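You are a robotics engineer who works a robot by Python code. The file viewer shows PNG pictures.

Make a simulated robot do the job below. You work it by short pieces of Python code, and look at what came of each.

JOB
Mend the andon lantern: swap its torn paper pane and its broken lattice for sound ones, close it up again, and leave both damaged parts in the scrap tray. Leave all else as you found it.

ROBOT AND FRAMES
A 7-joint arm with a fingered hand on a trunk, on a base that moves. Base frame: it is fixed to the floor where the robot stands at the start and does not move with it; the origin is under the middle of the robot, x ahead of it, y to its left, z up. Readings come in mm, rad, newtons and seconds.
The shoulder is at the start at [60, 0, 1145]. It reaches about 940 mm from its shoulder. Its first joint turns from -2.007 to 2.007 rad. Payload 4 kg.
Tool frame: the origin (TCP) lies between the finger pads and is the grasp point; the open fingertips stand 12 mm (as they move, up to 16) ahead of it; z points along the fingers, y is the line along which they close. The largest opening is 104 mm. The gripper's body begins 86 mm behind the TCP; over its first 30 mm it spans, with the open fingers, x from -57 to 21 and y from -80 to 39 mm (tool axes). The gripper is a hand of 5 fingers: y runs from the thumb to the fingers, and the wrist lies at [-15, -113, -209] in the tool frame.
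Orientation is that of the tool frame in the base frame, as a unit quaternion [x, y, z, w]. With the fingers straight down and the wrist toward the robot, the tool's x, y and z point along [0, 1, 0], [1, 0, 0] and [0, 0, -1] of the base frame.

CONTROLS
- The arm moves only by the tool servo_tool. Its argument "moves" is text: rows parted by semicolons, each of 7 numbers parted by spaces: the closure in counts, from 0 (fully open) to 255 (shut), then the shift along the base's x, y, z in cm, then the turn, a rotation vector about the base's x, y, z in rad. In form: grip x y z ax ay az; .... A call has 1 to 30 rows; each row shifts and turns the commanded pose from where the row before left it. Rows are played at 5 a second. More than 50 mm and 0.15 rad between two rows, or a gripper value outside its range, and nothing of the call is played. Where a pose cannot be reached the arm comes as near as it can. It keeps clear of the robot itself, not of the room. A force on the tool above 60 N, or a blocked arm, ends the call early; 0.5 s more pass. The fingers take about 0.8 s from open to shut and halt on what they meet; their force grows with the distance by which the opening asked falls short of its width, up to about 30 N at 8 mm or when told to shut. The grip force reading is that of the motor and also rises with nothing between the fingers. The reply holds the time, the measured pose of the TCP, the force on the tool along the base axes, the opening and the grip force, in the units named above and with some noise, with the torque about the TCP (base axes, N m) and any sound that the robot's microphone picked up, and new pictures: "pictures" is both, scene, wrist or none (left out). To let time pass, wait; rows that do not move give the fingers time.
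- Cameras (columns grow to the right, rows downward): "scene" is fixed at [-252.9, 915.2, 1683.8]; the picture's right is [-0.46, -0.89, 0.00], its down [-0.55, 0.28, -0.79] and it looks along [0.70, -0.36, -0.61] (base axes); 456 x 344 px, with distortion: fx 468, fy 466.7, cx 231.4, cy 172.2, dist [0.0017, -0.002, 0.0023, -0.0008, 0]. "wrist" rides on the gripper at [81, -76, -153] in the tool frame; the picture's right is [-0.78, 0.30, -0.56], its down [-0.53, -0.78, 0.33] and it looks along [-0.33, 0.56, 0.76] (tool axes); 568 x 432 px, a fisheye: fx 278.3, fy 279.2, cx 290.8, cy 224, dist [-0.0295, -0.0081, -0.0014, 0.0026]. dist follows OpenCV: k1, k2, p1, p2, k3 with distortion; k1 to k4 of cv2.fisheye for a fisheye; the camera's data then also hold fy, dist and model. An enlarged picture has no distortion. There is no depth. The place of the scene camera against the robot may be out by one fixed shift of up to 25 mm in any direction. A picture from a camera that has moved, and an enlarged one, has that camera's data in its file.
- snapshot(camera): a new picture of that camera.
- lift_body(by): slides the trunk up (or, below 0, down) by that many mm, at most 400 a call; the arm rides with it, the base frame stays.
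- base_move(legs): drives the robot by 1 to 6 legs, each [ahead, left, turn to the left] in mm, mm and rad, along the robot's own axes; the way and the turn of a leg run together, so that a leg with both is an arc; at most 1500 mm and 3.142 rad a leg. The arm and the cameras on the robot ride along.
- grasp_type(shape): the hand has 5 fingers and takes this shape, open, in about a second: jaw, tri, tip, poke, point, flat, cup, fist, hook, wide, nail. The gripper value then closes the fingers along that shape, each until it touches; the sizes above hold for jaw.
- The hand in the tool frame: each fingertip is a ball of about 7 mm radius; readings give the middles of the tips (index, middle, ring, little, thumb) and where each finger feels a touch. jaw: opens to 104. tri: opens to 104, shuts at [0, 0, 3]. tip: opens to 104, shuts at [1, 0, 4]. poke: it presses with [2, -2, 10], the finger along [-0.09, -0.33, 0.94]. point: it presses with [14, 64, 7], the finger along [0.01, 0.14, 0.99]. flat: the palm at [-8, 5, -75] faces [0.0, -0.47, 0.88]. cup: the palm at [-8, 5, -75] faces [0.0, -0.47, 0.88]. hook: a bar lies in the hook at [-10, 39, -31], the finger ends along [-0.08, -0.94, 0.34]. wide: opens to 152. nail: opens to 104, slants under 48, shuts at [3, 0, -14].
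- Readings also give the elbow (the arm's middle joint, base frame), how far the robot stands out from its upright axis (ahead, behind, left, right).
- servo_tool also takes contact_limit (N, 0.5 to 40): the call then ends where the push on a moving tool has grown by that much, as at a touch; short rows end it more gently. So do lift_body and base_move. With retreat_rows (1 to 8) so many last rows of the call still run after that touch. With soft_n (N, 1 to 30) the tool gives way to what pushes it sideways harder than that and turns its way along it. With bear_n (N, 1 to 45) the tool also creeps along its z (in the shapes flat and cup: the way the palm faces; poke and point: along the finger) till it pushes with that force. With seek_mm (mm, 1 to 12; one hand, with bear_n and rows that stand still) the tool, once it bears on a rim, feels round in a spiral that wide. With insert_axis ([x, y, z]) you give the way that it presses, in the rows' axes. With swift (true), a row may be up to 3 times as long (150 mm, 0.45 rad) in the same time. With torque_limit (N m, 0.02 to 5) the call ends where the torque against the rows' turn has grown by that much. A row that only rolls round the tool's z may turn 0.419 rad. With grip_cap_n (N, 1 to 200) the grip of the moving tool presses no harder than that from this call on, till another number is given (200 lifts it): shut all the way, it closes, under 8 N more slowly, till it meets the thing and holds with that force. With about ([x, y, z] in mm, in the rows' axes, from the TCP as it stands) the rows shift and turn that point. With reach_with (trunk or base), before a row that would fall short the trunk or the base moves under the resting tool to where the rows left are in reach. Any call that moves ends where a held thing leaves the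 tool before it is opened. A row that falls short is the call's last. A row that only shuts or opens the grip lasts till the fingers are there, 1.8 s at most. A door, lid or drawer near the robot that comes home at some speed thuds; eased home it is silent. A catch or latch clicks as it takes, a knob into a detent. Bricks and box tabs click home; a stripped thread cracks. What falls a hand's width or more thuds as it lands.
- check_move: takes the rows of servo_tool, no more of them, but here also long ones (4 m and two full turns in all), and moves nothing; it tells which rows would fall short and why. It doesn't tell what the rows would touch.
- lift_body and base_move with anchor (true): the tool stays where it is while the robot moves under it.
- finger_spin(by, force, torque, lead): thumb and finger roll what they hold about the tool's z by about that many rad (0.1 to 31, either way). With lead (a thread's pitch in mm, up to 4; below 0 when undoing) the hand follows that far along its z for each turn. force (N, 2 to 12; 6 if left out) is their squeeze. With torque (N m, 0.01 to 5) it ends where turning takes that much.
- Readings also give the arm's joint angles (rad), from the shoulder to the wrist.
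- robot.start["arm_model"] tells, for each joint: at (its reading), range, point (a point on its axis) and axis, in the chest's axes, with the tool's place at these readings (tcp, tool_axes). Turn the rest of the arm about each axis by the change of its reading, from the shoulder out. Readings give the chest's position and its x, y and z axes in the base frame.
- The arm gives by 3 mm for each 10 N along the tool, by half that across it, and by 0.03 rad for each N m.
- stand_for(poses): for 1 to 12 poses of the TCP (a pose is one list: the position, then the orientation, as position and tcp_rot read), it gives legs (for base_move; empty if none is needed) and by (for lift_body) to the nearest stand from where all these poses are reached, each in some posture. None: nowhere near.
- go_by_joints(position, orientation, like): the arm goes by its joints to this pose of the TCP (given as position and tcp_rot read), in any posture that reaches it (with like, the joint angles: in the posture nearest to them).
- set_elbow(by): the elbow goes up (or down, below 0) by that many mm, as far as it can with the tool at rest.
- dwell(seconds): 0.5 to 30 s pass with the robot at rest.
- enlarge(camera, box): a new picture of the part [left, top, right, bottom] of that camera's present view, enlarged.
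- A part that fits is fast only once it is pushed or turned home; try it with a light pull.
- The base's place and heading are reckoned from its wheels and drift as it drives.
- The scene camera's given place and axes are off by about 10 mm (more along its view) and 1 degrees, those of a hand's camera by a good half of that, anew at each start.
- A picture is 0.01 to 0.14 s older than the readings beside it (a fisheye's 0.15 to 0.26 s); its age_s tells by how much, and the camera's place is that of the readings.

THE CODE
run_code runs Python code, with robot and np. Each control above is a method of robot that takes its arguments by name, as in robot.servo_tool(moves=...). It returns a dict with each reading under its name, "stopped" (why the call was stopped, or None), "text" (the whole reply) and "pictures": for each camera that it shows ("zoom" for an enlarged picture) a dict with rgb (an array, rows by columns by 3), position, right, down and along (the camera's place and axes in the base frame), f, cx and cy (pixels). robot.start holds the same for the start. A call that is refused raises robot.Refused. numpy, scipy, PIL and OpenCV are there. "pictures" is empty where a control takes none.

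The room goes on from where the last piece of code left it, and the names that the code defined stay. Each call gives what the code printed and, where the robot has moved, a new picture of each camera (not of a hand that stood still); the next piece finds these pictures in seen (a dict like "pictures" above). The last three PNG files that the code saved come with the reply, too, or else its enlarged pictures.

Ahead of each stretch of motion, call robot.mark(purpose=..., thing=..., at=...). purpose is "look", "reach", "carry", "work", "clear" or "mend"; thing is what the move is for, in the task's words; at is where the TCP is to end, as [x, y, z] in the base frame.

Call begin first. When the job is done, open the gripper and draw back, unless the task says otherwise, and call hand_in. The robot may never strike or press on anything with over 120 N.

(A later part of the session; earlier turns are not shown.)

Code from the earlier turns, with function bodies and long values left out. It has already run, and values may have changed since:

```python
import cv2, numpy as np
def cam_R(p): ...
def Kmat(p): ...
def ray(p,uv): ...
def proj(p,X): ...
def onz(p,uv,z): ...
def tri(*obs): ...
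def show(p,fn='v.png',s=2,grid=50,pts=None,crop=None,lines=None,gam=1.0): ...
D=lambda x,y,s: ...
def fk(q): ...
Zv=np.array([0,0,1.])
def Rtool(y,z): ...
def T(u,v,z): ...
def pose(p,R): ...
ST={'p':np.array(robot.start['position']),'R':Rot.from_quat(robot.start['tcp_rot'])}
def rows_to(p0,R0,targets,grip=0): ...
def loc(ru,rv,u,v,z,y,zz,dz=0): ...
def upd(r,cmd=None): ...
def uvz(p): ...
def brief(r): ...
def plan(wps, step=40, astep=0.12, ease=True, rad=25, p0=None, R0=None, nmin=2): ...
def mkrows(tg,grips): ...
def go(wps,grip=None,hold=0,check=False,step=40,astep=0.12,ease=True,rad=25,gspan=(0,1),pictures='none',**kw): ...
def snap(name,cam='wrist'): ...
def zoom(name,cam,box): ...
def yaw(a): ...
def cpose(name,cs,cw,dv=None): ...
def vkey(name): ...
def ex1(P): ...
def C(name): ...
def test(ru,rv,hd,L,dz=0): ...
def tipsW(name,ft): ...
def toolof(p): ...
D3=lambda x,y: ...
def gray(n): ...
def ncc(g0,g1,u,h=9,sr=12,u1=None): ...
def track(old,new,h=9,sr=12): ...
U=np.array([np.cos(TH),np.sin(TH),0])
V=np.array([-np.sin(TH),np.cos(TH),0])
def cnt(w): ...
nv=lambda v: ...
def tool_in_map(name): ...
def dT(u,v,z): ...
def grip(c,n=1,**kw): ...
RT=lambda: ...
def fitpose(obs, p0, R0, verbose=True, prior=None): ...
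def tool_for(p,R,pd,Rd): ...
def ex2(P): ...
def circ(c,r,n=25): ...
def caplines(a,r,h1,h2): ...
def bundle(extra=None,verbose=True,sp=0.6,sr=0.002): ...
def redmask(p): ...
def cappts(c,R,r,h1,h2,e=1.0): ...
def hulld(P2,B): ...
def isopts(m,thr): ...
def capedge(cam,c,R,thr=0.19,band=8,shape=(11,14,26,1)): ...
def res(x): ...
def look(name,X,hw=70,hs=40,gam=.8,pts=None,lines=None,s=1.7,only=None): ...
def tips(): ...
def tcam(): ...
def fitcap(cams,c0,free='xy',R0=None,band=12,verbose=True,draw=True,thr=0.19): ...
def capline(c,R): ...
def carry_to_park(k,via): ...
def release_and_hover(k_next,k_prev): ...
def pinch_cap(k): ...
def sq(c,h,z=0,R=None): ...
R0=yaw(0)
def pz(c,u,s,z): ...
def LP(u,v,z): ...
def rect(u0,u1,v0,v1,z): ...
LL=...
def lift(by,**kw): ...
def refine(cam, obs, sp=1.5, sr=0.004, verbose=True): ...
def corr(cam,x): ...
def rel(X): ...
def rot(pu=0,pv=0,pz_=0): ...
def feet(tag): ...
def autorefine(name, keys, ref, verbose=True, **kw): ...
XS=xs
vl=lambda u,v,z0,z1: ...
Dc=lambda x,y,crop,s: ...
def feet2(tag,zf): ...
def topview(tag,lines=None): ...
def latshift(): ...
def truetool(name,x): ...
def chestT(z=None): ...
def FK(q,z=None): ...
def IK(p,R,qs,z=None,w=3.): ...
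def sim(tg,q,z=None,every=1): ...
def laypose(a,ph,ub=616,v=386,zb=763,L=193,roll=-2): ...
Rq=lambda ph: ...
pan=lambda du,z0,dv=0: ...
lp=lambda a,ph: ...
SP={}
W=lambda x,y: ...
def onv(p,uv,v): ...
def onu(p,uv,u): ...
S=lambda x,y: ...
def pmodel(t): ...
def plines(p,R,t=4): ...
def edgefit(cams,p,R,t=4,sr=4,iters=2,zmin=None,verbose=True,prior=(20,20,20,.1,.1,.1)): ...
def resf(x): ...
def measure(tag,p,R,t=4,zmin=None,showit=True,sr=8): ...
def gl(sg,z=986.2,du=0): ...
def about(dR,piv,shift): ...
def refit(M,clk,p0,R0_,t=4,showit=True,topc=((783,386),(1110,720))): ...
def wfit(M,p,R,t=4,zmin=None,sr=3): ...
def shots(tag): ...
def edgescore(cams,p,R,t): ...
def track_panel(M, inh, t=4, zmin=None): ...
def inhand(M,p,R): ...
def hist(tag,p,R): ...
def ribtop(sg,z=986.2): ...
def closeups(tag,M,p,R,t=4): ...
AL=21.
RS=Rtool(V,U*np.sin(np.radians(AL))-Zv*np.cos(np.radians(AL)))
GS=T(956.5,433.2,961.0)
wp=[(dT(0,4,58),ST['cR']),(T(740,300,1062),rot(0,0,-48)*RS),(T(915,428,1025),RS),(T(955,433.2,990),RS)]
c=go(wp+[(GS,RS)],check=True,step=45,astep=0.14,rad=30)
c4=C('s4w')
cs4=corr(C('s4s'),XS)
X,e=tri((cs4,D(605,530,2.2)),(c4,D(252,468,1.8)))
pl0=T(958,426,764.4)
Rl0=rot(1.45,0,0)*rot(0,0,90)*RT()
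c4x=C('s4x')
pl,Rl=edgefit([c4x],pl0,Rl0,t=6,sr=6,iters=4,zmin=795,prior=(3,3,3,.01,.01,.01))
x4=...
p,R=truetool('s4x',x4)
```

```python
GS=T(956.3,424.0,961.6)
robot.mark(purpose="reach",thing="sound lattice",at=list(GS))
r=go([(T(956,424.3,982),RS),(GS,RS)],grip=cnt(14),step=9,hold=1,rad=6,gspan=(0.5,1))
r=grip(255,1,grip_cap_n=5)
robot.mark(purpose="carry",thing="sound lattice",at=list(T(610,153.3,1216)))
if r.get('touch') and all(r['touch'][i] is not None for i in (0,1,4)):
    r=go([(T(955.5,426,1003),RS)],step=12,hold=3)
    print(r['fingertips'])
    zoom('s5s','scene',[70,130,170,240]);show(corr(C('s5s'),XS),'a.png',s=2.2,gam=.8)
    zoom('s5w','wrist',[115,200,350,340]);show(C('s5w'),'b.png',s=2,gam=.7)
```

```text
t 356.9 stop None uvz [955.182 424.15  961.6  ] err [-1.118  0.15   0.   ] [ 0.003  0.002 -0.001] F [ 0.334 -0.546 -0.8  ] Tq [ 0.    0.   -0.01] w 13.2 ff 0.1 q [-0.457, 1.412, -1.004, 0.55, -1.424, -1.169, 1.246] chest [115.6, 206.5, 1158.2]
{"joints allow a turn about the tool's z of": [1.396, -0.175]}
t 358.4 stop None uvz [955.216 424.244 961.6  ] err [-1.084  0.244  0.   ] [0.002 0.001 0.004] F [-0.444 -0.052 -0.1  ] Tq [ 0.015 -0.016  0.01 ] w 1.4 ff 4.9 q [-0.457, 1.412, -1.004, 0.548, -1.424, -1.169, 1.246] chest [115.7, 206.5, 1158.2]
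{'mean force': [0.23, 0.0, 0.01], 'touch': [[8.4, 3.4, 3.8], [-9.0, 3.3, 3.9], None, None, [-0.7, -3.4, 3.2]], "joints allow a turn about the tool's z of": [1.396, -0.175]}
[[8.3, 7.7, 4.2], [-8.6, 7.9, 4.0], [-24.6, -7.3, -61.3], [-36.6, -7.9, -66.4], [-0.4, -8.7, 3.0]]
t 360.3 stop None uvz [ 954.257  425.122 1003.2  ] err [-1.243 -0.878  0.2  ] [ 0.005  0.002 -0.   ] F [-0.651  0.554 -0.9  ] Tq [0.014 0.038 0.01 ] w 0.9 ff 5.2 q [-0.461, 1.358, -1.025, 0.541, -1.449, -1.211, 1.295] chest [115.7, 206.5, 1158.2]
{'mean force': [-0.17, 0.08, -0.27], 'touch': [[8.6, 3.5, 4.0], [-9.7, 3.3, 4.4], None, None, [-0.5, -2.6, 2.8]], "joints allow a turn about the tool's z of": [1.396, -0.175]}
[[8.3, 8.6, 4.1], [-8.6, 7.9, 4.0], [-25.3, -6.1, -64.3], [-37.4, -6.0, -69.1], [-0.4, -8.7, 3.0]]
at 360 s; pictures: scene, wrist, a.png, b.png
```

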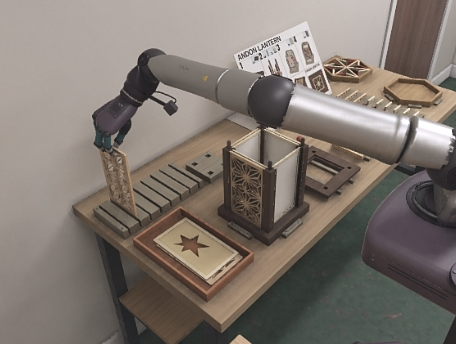

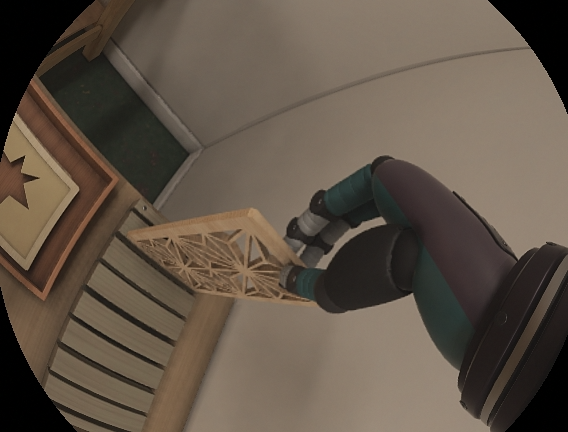

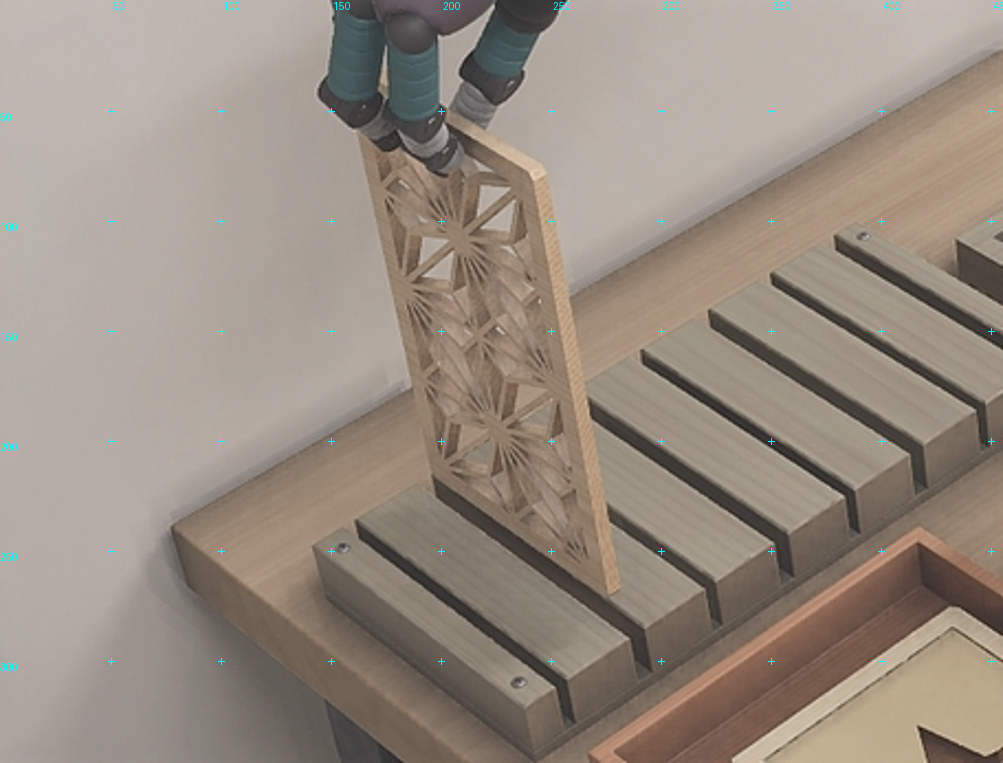

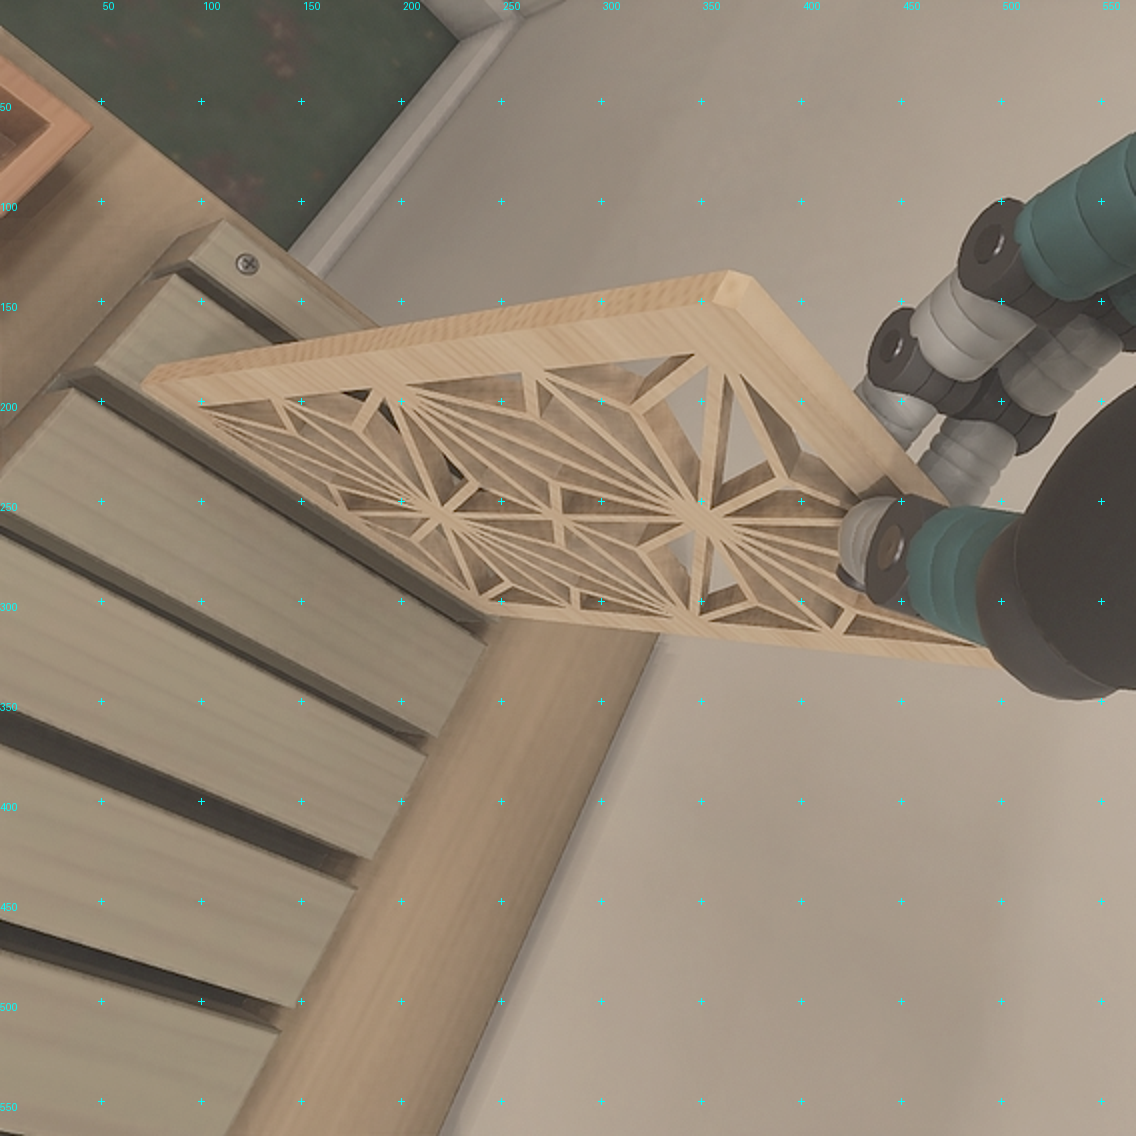

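```python
c5=C('s5w');pt5,Rt5=truetool('s5w',np.zeros(6))
ob=[(c5,(-3,58.2,0),D(138,386,2)),(c5,(-3,-58.2,0),D(486,613,2)),(c5,(-3,58.2,200),D(726,302,2)),(c5,(3,58.2,200),D(743,268,2))]
pl,Rl=fitpose(ob,T(957,424,806),rot(0,0,90)*RT(),prior=[5,5,3,.05,.05,.05])
pl,Rl=edgefit([c5],pl,Rl,t=6,sr=2.5,iters=3)
show(c5,'a.png',s=2,gam=.7,lines=plines(pl,Rl,6))
INH=(Rt5.inv().apply(pl-pt5),Rt5.inv()*Rl);print('grip in lattice',Rl.inv().apply(pt5+Rt5.apply([0,-0.5,4])-pl))
pc,Rc=tool_for(pl,Rl,LP(-71.4,0,1017),RT());print(uvz(pc),np.degrees(uvz((Rc*R0.inv()).as_rotvec())))
```

```text
pos [957.357 428.434 806.704] rot deg (uvz) [ 1.785 -0.691 89.623] sd [0.539 0.664 1.543 0.281 0.122 0.363] res [ 0.   0.1 -0.1 -0.  -0.2 -0.1  0.2  0.1 -0.2  0.9  0.2  0.4  0.4 -0.1]
edgefit bottom [277.762 274.943 805.15 ] top [ 281.47   270.743 1005.072] rot [ 1.778 -0.104 89.56 ] n 75 med 0.02
grip in lattice [  0.424   3.134 193.543]
[ 609.574  158.345 1214.794] [-22.066   1.107   0.649]
at 360 s; pictures: a.png
```

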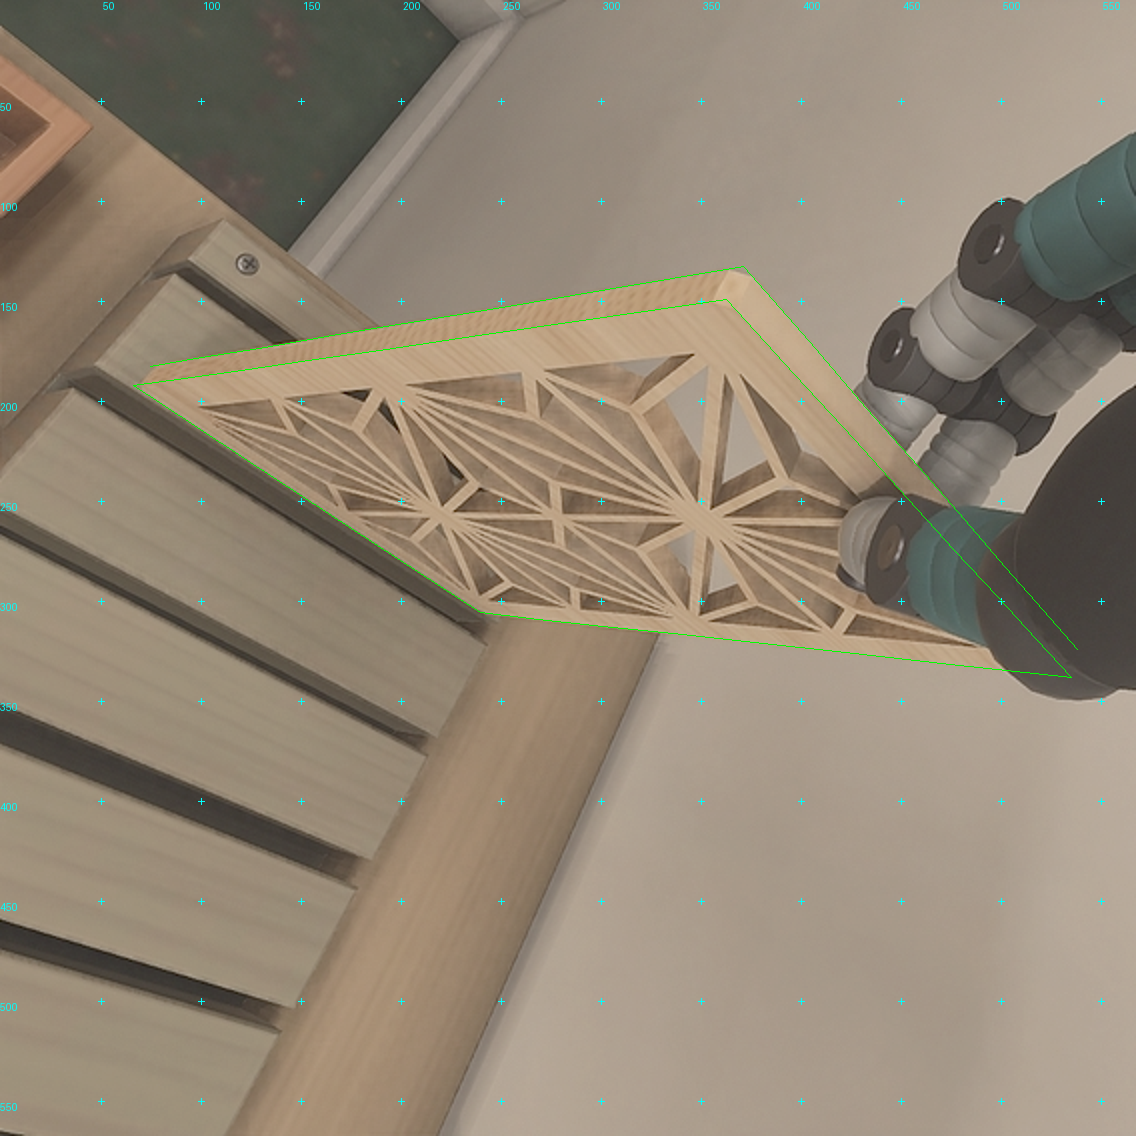

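```python
wp=[(T(850,424,1130),RS),(T(775,385,1205),rot(0,0,-18)*RS),(T(665,245,1232),rot(0,0,-70)*RS),(pc+[0,0,16],Rc),(pc+[0,0,1],Rc)]
c=go(wp,check=True,step=36,astep=0.11,rad=40)
if 'every row is in reach' in c['text']:
    r=go(wp,step=36,astep=0.11,rad=40,hold=5)
    print(r['fingertips'],uvz(r['elbow']))
    M=shots('j1');pl,Rl=track_panel(M,INH,t=6)
    show(M['cT'],'a.png',s=2.4,gam=.6,lines=plines(pl,Rl,6)+gl(1)+gl(-1));show(M['cW'],'b.png',s=2,gam=.7,lines=plines(pl,Rl,6))
```

```text
22 rows: every row is in reach
t 366.4 stop None uvz [ 610.042  159.453 1215.8  ] err [0.468 1.108 0.006] [-0.005 -0.003  0.   ] F [ 0.282 -0.102 -0.7  ] Tq [-0.032  0.001  0.03 ] w 1.9 ff 5.2 q [-1.508, 1.044, -2.19, 2.005, -2.114, -1.127, 2.217] chest [113.3, 205.6, 1154.8]
{'mean force': [0.15, 0.03, -0.43], 'touch': [[9.7, 2.7, 4.2], [-8.2, 3.3, 3.6], None, None, [0.1, -3.0, 2.8]], "joints allow a turn about the tool's z of": [0.873, -2.443]}
[[8.3, 8.6, 4.1], [-7.7, 9.0, 4.5], [-24.9, -4.8, -64.0], [-37.4, -6.0, -69.1], [-0.4, -8.7, 3.0]] [ 254.879  452.528 1333.3  ]
search 1.0 2.5 -1.0
edgefit bottom [ -78.295    3.425 1019.144] top [ -68.905   -0.184 1218.891] rot [ 1.014  2.699 -0.856] n 103 med 0.02
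corners L [ -77.402   61.609 1020.153] R [ -79.189  -54.76  1018.134]
at 366 s; pictures: scene, wrist, a.png, b.png
```

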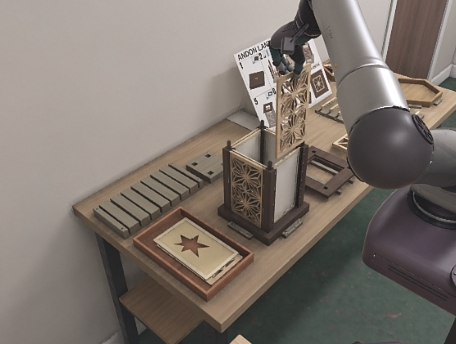

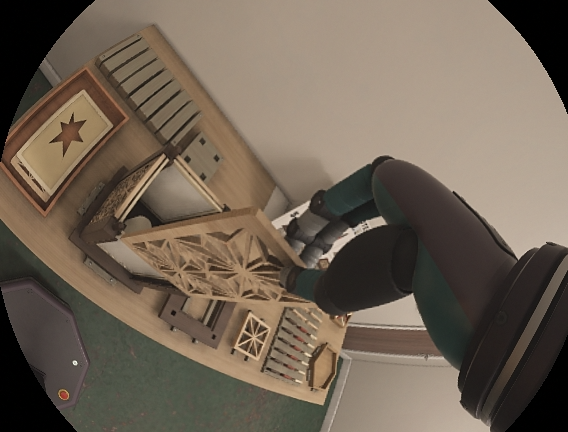

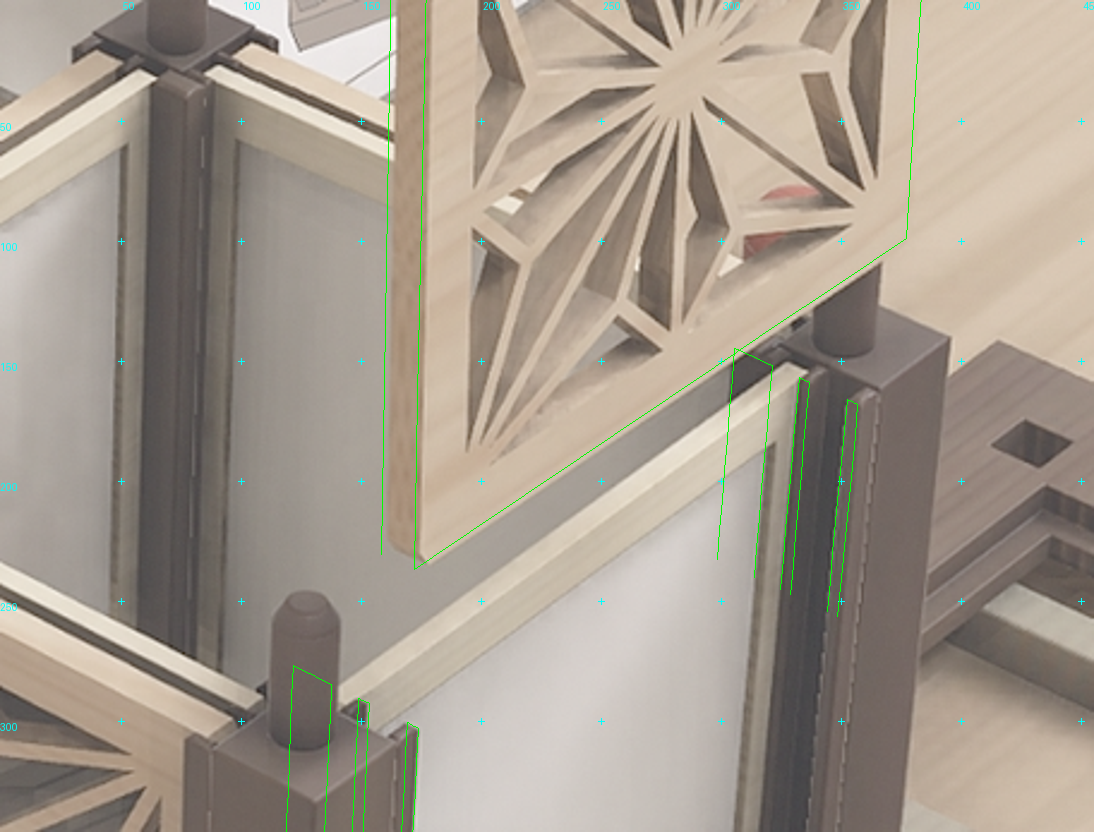

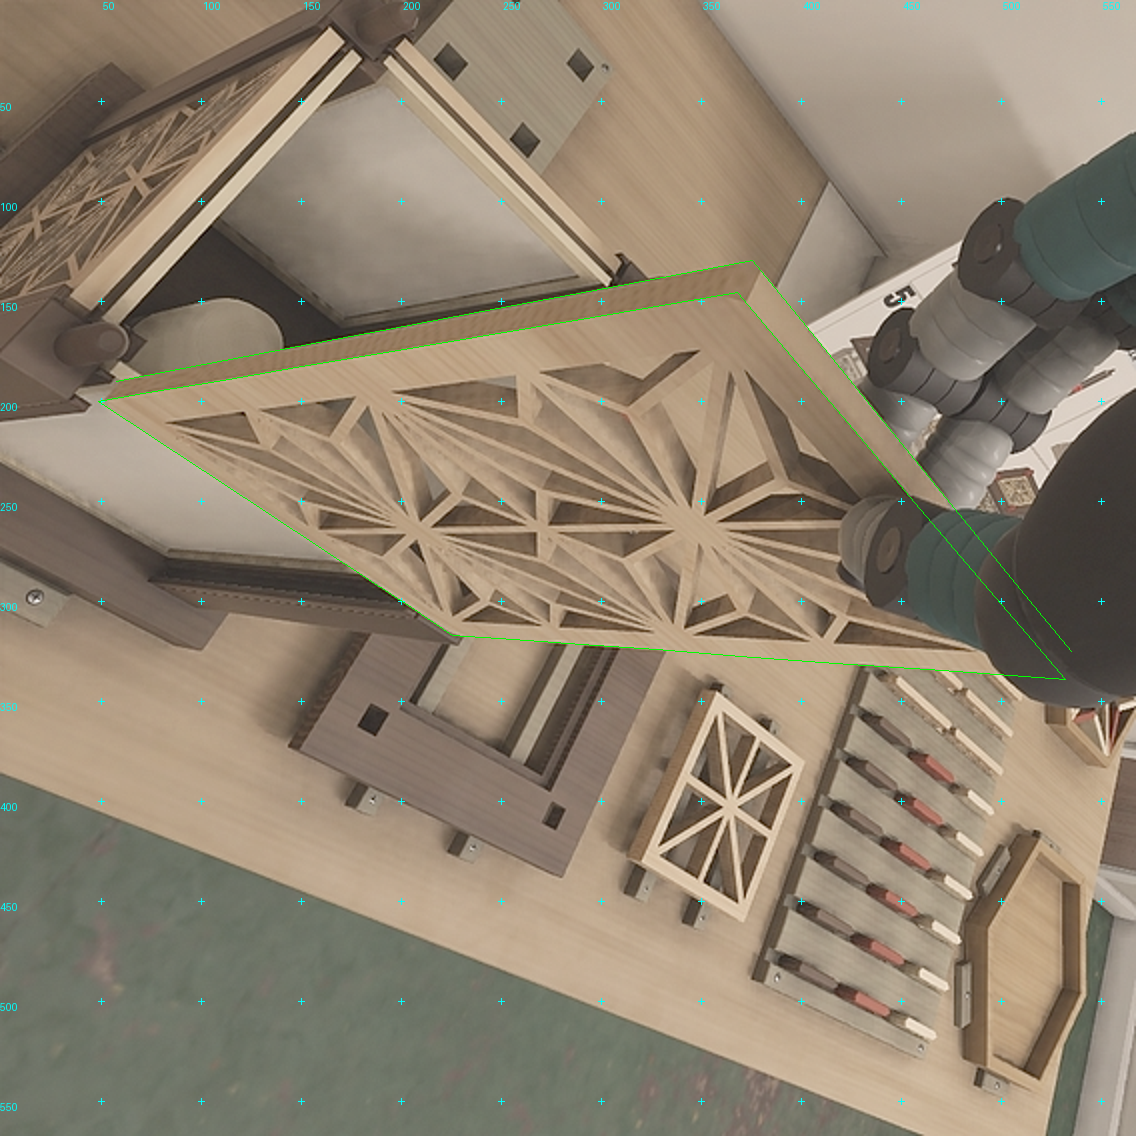

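```python
INH=inhand(M,pl,Rl)
pc,Rc=tool_for(pl,Rl,LP(-71.2,0,992),rot(0,-0.3,0)*RT());print(uvz(pc),np.degrees(uvz((Rc*R0.inv()).as_rotvec())))
r=go([(pc+[0,0,24],Rc),(pc,Rc)],step=6,astep=0.018,hold=4,rad=2)
M=shots('j2');pl,Rl=track_panel(M,INH,t=6)
closeups('j2c',M,pl,Rl,6)
show(M['cT'],'c.png',s=2.4,gam=.6,lines=plines(pl,Rl,6)+gl(1)+gl(-1))
```

```text
[ 606.32   158.465 1188.778] [-23.101  -2.014   0.905]
t 369.3 stop None uvz [ 605.626  158.708 1188.6  ] err [-0.693  0.243 -0.178] [-0.001  0.003 -0.   ] F [ 0.112 -0.572  0.3  ] Tq [ 0.032 -0.001  0.03 ] w 2.1 ff 5.0 q [-1.555, 1.089, -2.168, 2.117, -2.026, -1.03, 2.155] chest [113.2, 205.6, 1154.8]
{'mean force': [-0.03, -0.04, -0.13], 'touch': [[8.4, 2.1, 3.8], [-7.3, 2.8, 3.8], None, None, [0.8, -3.2, 3.3]], "joints allow a turn about the tool's z of": [0.873, -5.76]}
search 0.5 0.5 -1.0
edgefit bottom [-74.577  -0.083 991.157] top [ -73.852   -0.585 1191.155] rot [ 0.142  0.209 -1.266] n 112 med 0.21
corners L [-73.292  58.102 991.299] R [-75.863 -58.269 991.016]
at 369 s; pictures: scene, wrist, a.png, b.png, c.png
```

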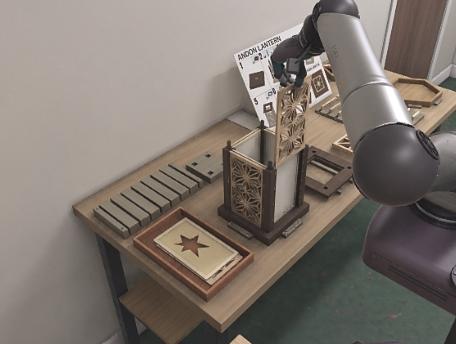

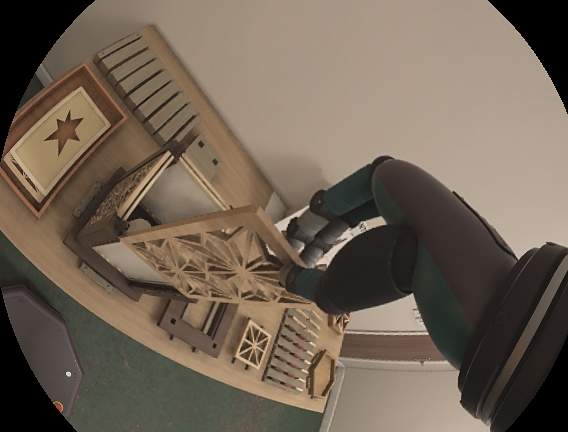

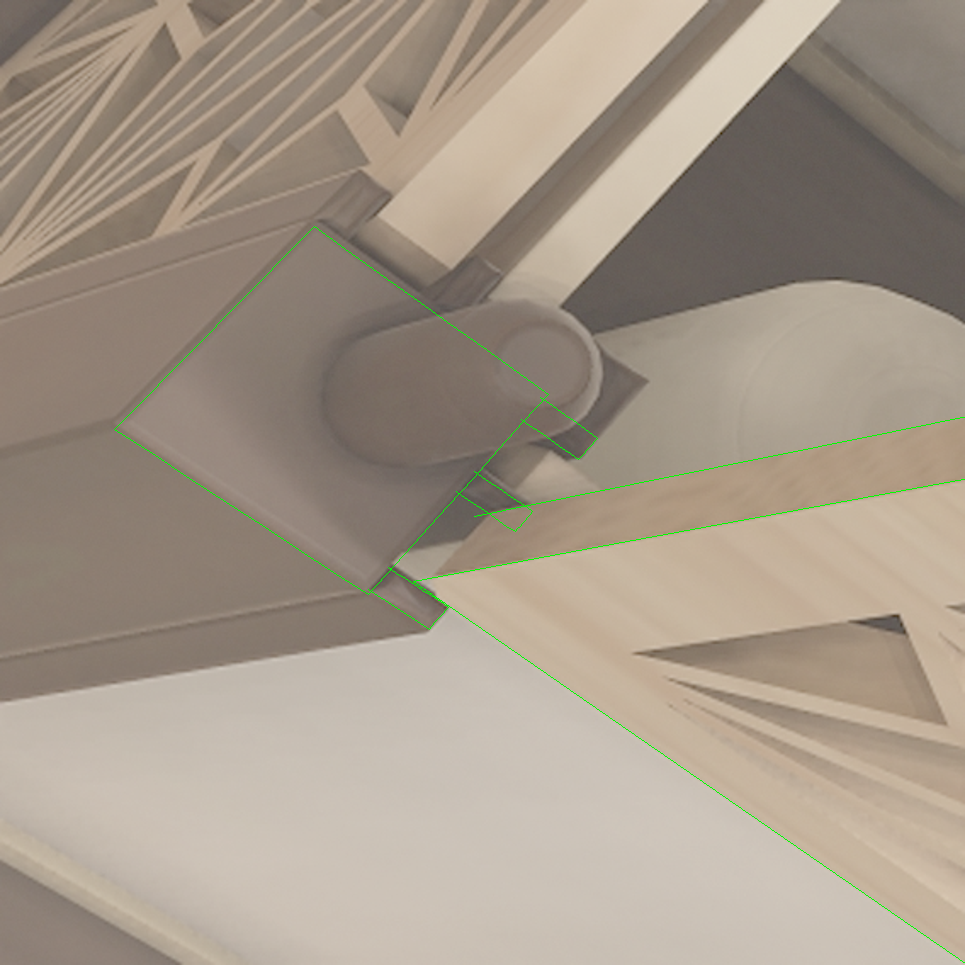

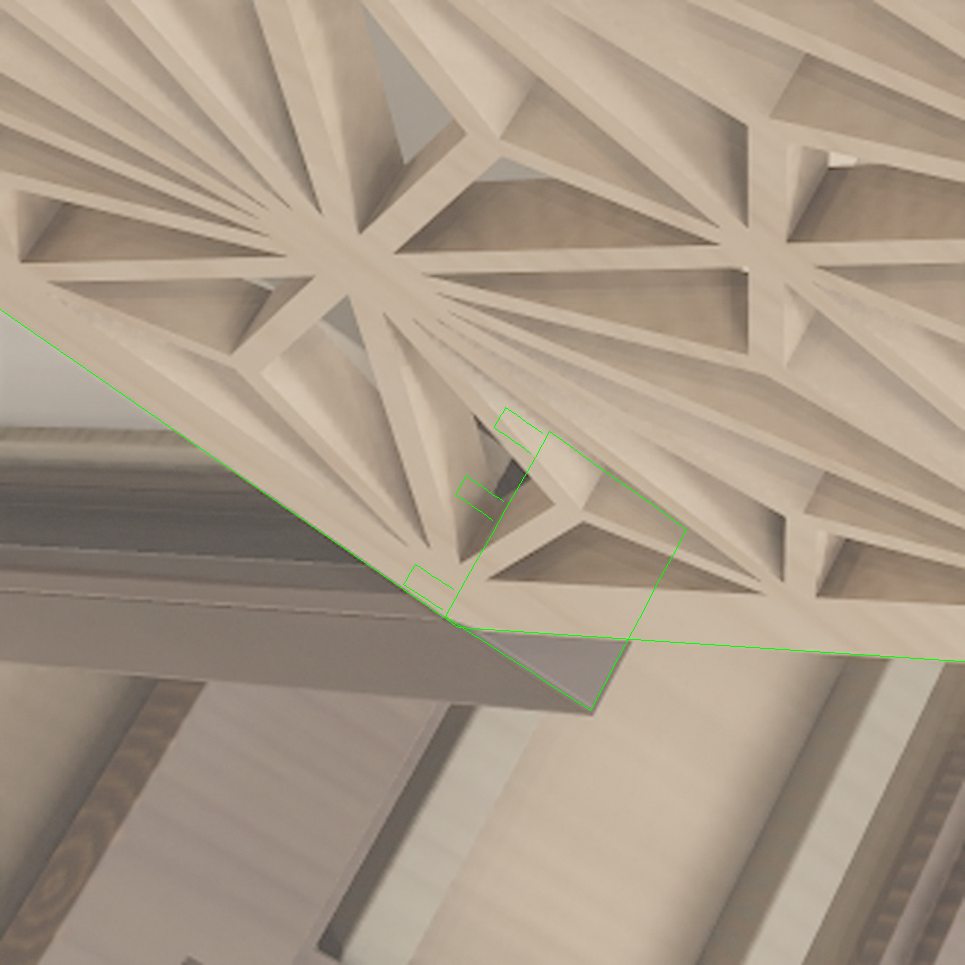

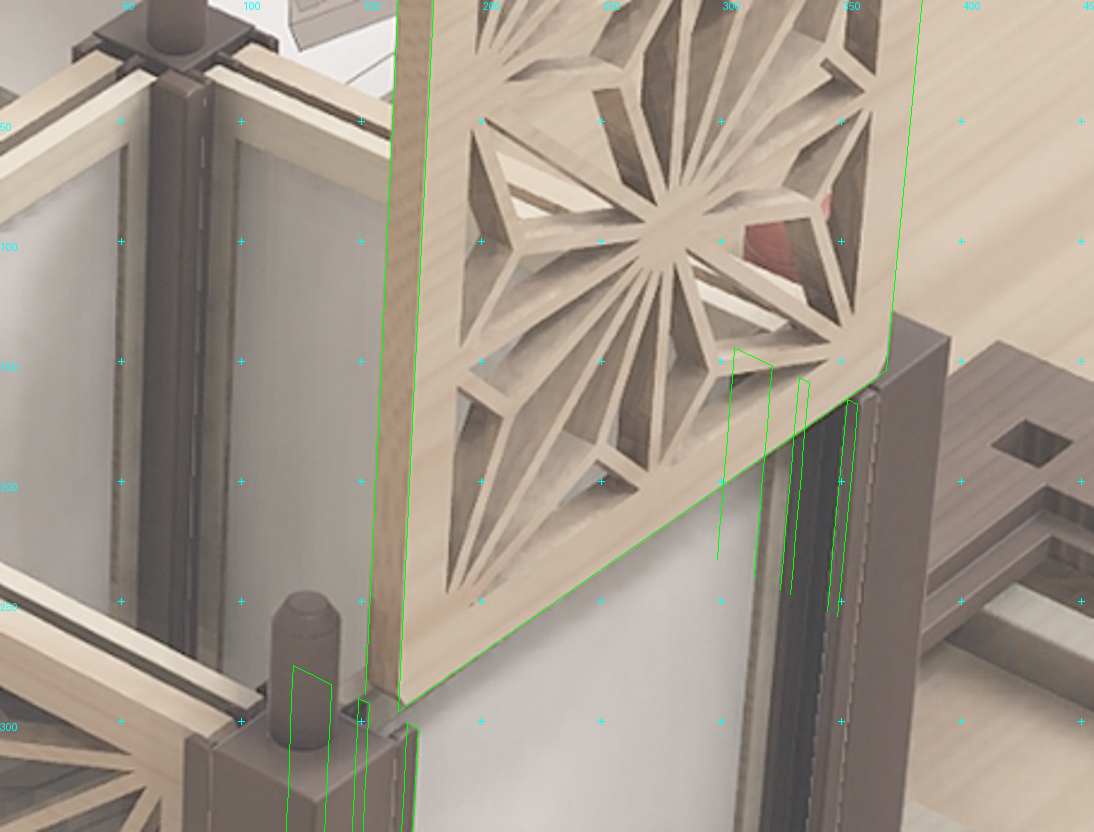

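```python
import inspect
print(rel(pl), uvz(ST['cp']), uvz(ST['p']))
```

```text
[-74.577  -0.083 991.157] [ 606.32   158.465 1188.778] [ 605.626  158.708 1188.6  ]
at 369 s; pictures: none, as the robot has not moved
```

```python
INH=inhand(M,pl,Rl)
pc,Rc=tool_for(pl,Rl,LP(-71.35,0.1,990),rot(0,0,-0.1)*RT())
print(uvz(pc))
robot.mark(purpose='carry',thing='sound lattice',at=[float(x) for x in pc])
r=go([(pc,Rc)],hold=4)
M=shots('j3');pl,Rl=track_panel(M,INH,t=6);closeups('j3',M,pl,Rl,6)
```

```text
[ 608.713  159.165 1187.612]
t 370.6 stop None uvz [ 609.503  159.434 1186.8  ] err [ 0.79   0.269 -0.812] [-0.006 -0.003  0.   ] F [ 0.888  0.104 -0.4  ] Tq [ 0.001  0.032 -0.02 ] w 2.1 ff 4.4 q [-1.557, 1.084, -2.161, 2.119, -2.011, -1.014, 2.133] chest [113.2, 205.6, 1154.8]
{'mean force': [0.04, 0.07, -0.09], 'touch': [[8.5, 3.2, 3.6], [-8.7, 2.9, 4.0], None, None, [1.2, -2.9, 3.2]], "joints allow a turn about the tool's z of": [0.873, -5.76]}
search 0.0 0.0 0.0
edgefit bottom [-69.97   -0.823 989.882] top [ -70.244    0.387 1189.878] rot [-0.347 -0.079 -0.216] n 112 med 0.02
corners L [-69.75   57.375 989.53 ] R [-70.189 -59.022 990.234]
at 371 s; pictures: scene, wrist, a.png, b.png
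```

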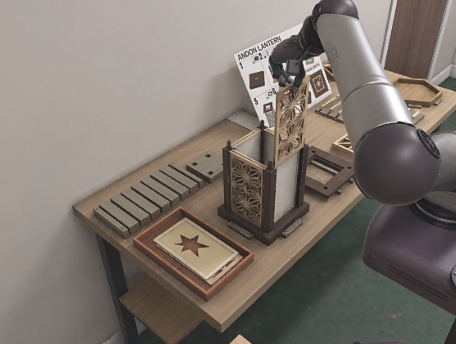

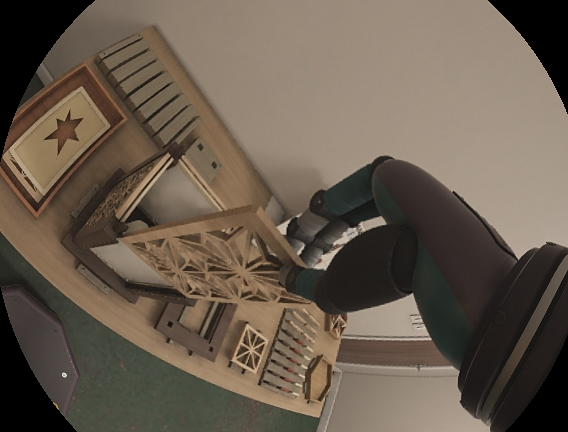

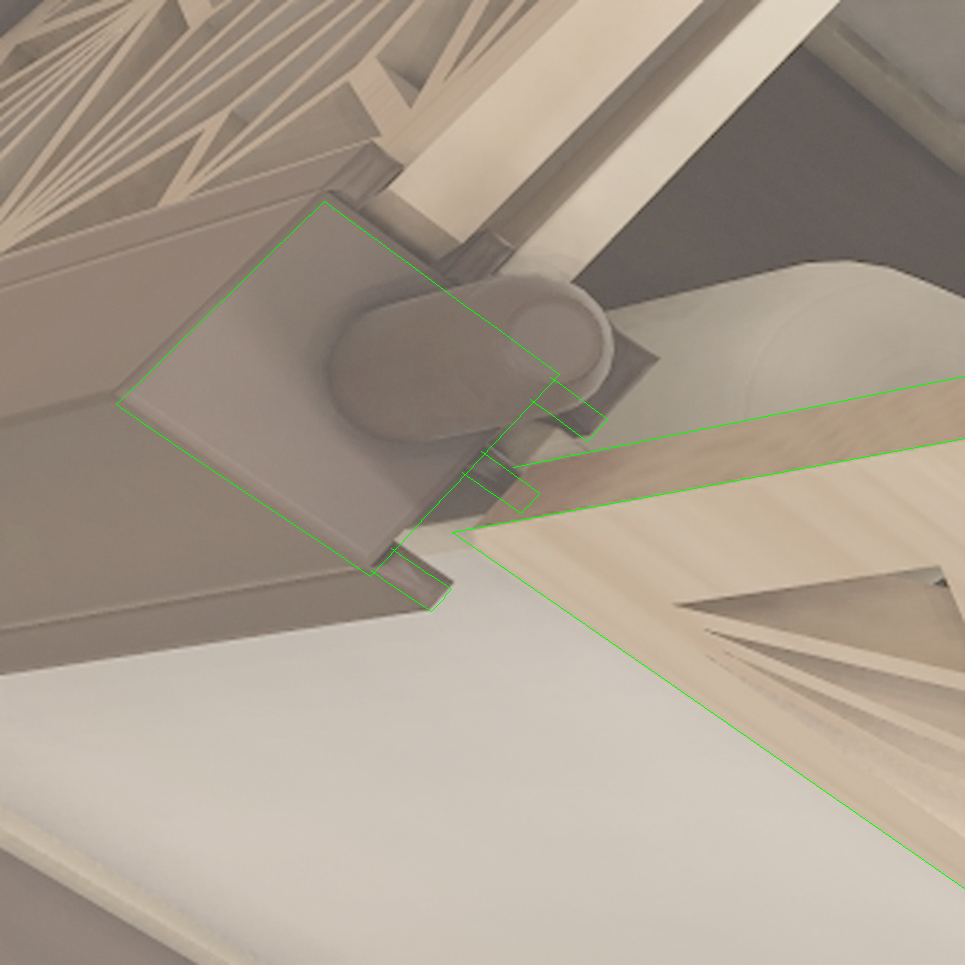

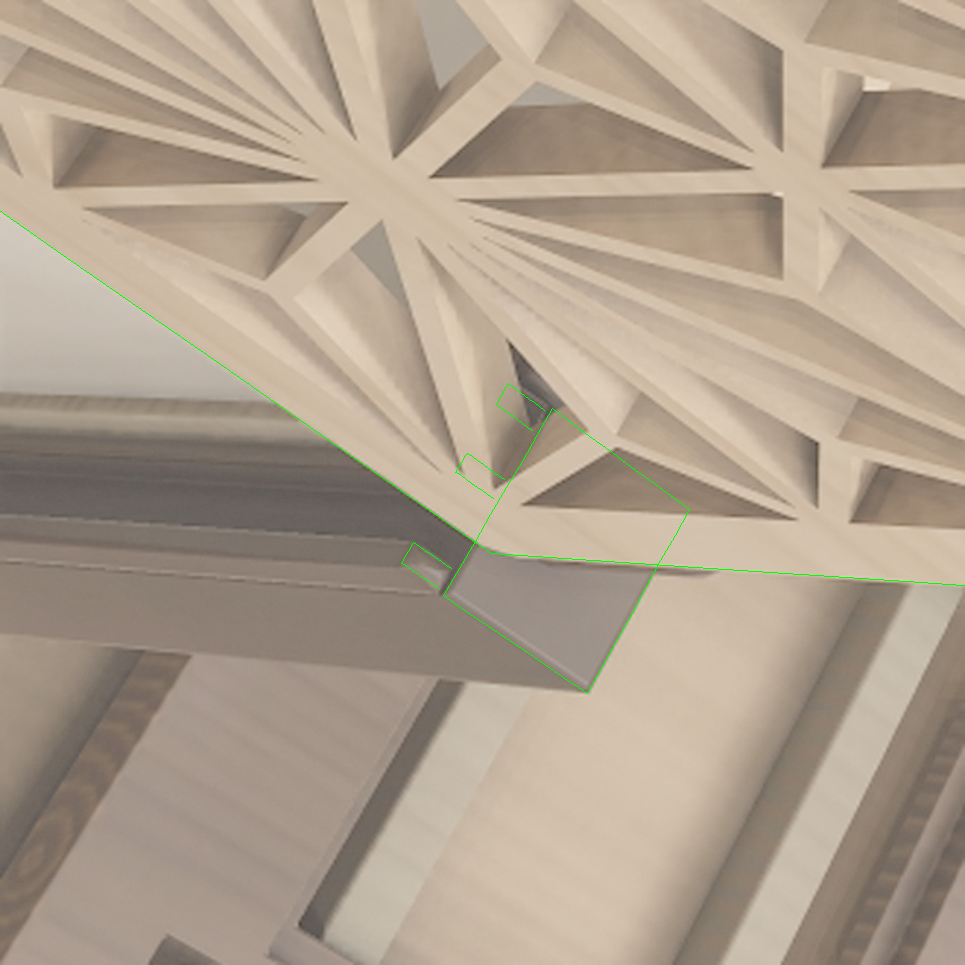

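```python
INH=inhand(M,pl,Rl)
r=go([(ST['cp']+dT(-1.4,0.95,-0.6),ST['cR'])],hold=4)
M=shots('j4');pl,Rl=track_panel(M,INH,t=6);closeups('j4',M,pl,Rl,6)
```

```text
t 374.5 stop None uvz [ 775.838  203.129 1515.5  ] err [-350.25   -92.438 -683.336] [-0.    -0.005  0.001] F [-0.726  0.05  -1.   ] Tq [ 0.05  -0.008  0.   ] w 2.5 ff 5.7 q [-0.33, 0.665, -1.686, 0.087, -1.997, -1.778, 2.916] chest [114.2, 205.7, 1157.0]
{'touch': [[9.4, 3.7, 4.7], [-7.9, 2.5, 3.5], None, None, [0.4, -3.5, 2.8]], 'out of reach, approached as far as the arm can': 'row 11 (row 11: joint 4 at its end (1 is at the shoulder); short by 24.0 mm and 0.0 rad)', "joints allow a turn about the tool's z of": [0.175, 0.0]}
t 375.0 stop None uvz [ 777.525  201.031 1515.9  ] err [-438.501 -118.248 -858.725] [-0.001 -0.007 -0.003] F [-0.282  0.102  0.   ] Tq [ 0.028 -0.01  -0.01 ] w 2.5 ff 4.7 q [-0.304, 0.661, -1.679, 0.054, -1.981, -1.785, 2.93] chest [115.2, 205.9, 1157.5]
{'touch': [[9.5, 3.2, 4.0], [-7.8, 2.6, 4.1], None, None, [0.0, -3.5, 3.6]], 'out of reach, approached as far as the arm can': 'row 1 (row 1: joint 4 at its end (1 is at the shoulder); short by 38.0 mm and 0.0 rad)', "joints allow a turn about the tool's z of": [0.175, 0.0]}
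search -0.5 2.0 -1.0
edgefit bottom [  93.08    41.607 1315.289] top [  99.239   44.07  1515.179] rot [-0.715  1.761 -0.637] n 102 med 0.24
corners L [  93.716   99.799 1314.553] R [  92.444  -16.585 1316.026]
at 375 s; pictures: scene, wrist, a.png, b.png
```

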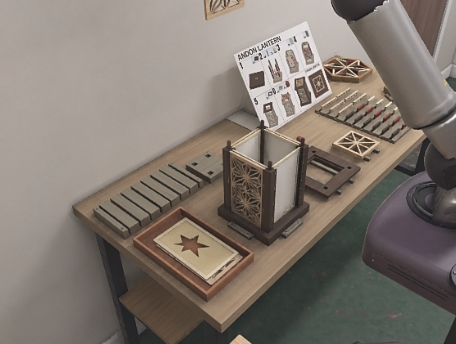

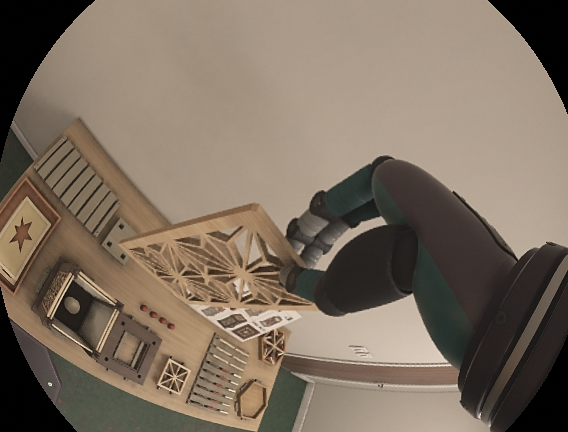

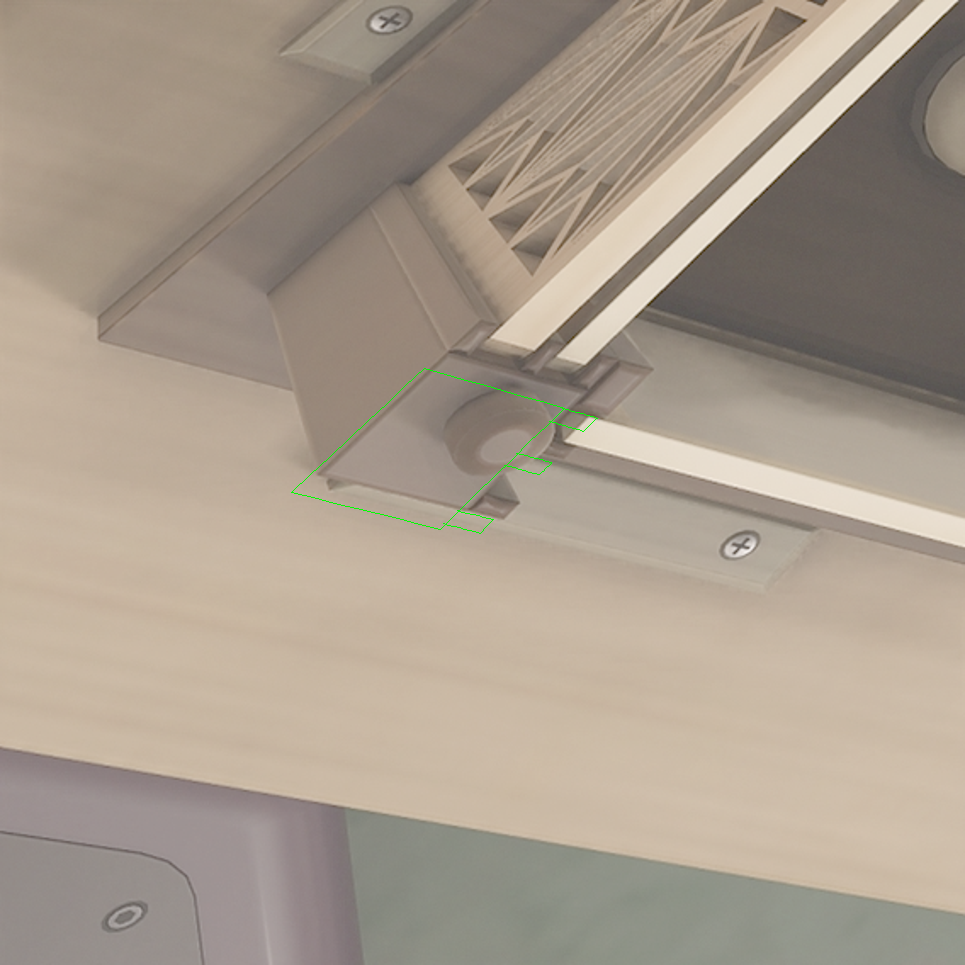

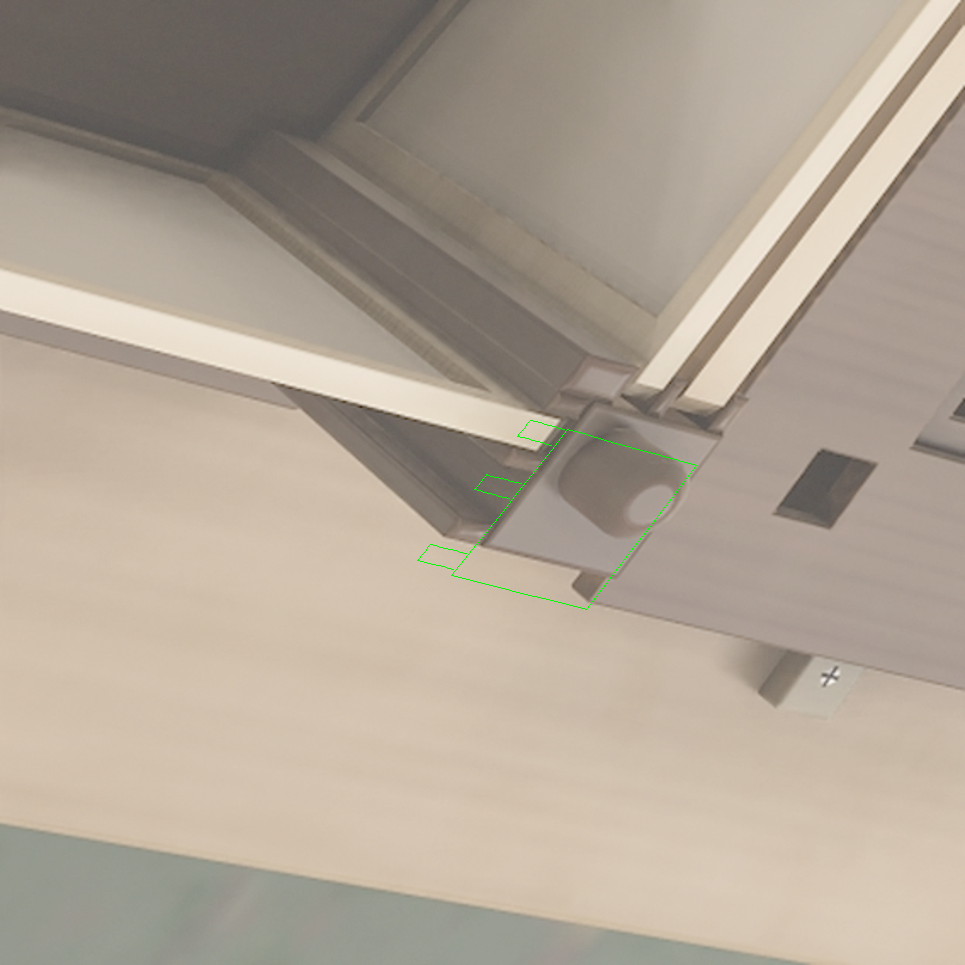

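```python
print(ST['cp'],ST['p'],uvz(ST['cp']),uvz(ST['p']))
print(ST['r']['text'])
print(INH[0],np.degrees(INH[1].as_rotvec()))
```

```text
[1035.257  713.374 2374.625] [ 663.   453.2 1515.9] [1216.027  319.28  2374.625] [ 777.525  201.031 1515.9  ]
time_s: 375.0
position: [663.0, 453.2, 1515.9]
tcp_rot: [0.55, 0.81, -0.097, 0.18]
ft_force: [-0.3, 0.0, 0.0]
wrist_torque: [0.03, 0.0, -0.01]
grip_width: 2.5
finger_force: 4.7
shape: tri
fingertips: [[8.3, 8.6, 4.1], [-7.7, 9.0, 4.5], [-24.9, -4.8, -64.0], [-37.4, -6.0, -69.1], [0.4, -9.6, 2.7]]
touch: [[9.5, 3.2, 4.0], [-7.8, 2.6, 4.1], -, -, [0.0, -3.5, 3.6]]
joint angles: [-0.304, 0.661, -1.679, 0.054, -1.981, -1.785, 2.93]
elbow: [342.6, 356.9, 1432.5]
out of reach, approached as far as the arm can: row 1 (row 1: joint 4 at its end (1 is at the shoulder); short by 38.0 mm and 0.0 rad)
joints allow a turn about the tool's z of: [0.175, 0.0]
trunk travel left (down, up): [-738.0, 252.0]
robot x, y, heading: [110.4, 205.1, 0.351]
stands out: [648.0, 276.0, 281.0, 276.0]
chest position: [115.2, 205.9, 1157.5]
chest axes: [[0.939, 0.3438, -0.0017], [-0.3438, 0.9391, -0.0008], [0.0013, 0.0013, 1.0]]
[ 74.591  -7.495 182.451] [-111.076 -115.641   21.049]
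at 375 s; pictures: none, as the robot has not moved
```

```python
ST['cp']=ST['p'].copy()
PT=pc+T(-0.6,1.2,-1.2)
tgt=PT+[0,0,32]
c=go([(tgt+[0,0,25],Rc),(tgt,Rc)],check=True)
print(c['text'])
if 'every row is in reach' in c['text']:
    robot.mark(purpose='mend',thing='sound lattice',at=[float(x) for x in tgt])
    r=go([(tgt+[0,0,25],Rc),(tgt,Rc)],hold=4)
    M=shots('j5');pl,Rl=track_panel(M,INH,t=6)
    show(M['cW'],'a.png',s=1,grid=0,lines=plines(pl,Rl,6))
```

```text
11 rows: every row is in reach
every row is in reach
fingertips at the last pose, as now bent (base frame): [[521.0, 369.0, 1212.0], [527.0, 354.0, 1219.0], [508.0, 359.0, 1288.0], [510.0, 350.0, 1297.0], [508.0, 355.0, 1216.0]]
t 379.1 stop None uvz [ 608.281  163.703 1219.9  ] err [0.168 3.339 1.488] [ 0.001 -0.006  0.001] F [ 1.181 -0.852  0.6  ] Tq [-0.032  0.001 -0.04 ] w 2.4 ff 5.1 q [-1.58, 1.042, -2.213, 2.051, -2.096, -1.054, 2.187] chest [112.6, 206.9, 1158.2]
{'mean force': [0.02, 0.1, -0.35], 'touch': [[9.1, 3.1, 4.8], [-9.2, 2.9, 3.3], None, None, [0.0, -2.3, 3.2]], "joints allow a turn about the tool's z of": [0.873, -2.618]}
search -1.5 0.5 -1.0
edgefit bottom [ -71.829   -0.246 1022.561] top [ -71.136    5.069 1222.489] rot [-1.525  0.183 -1.159] n 104 med 0.01
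corners L [ -70.654   57.922 1021.01 ] R [ -73.004  -58.413 1024.111]
at 379 s; pictures: scene, wrist, a.png
```

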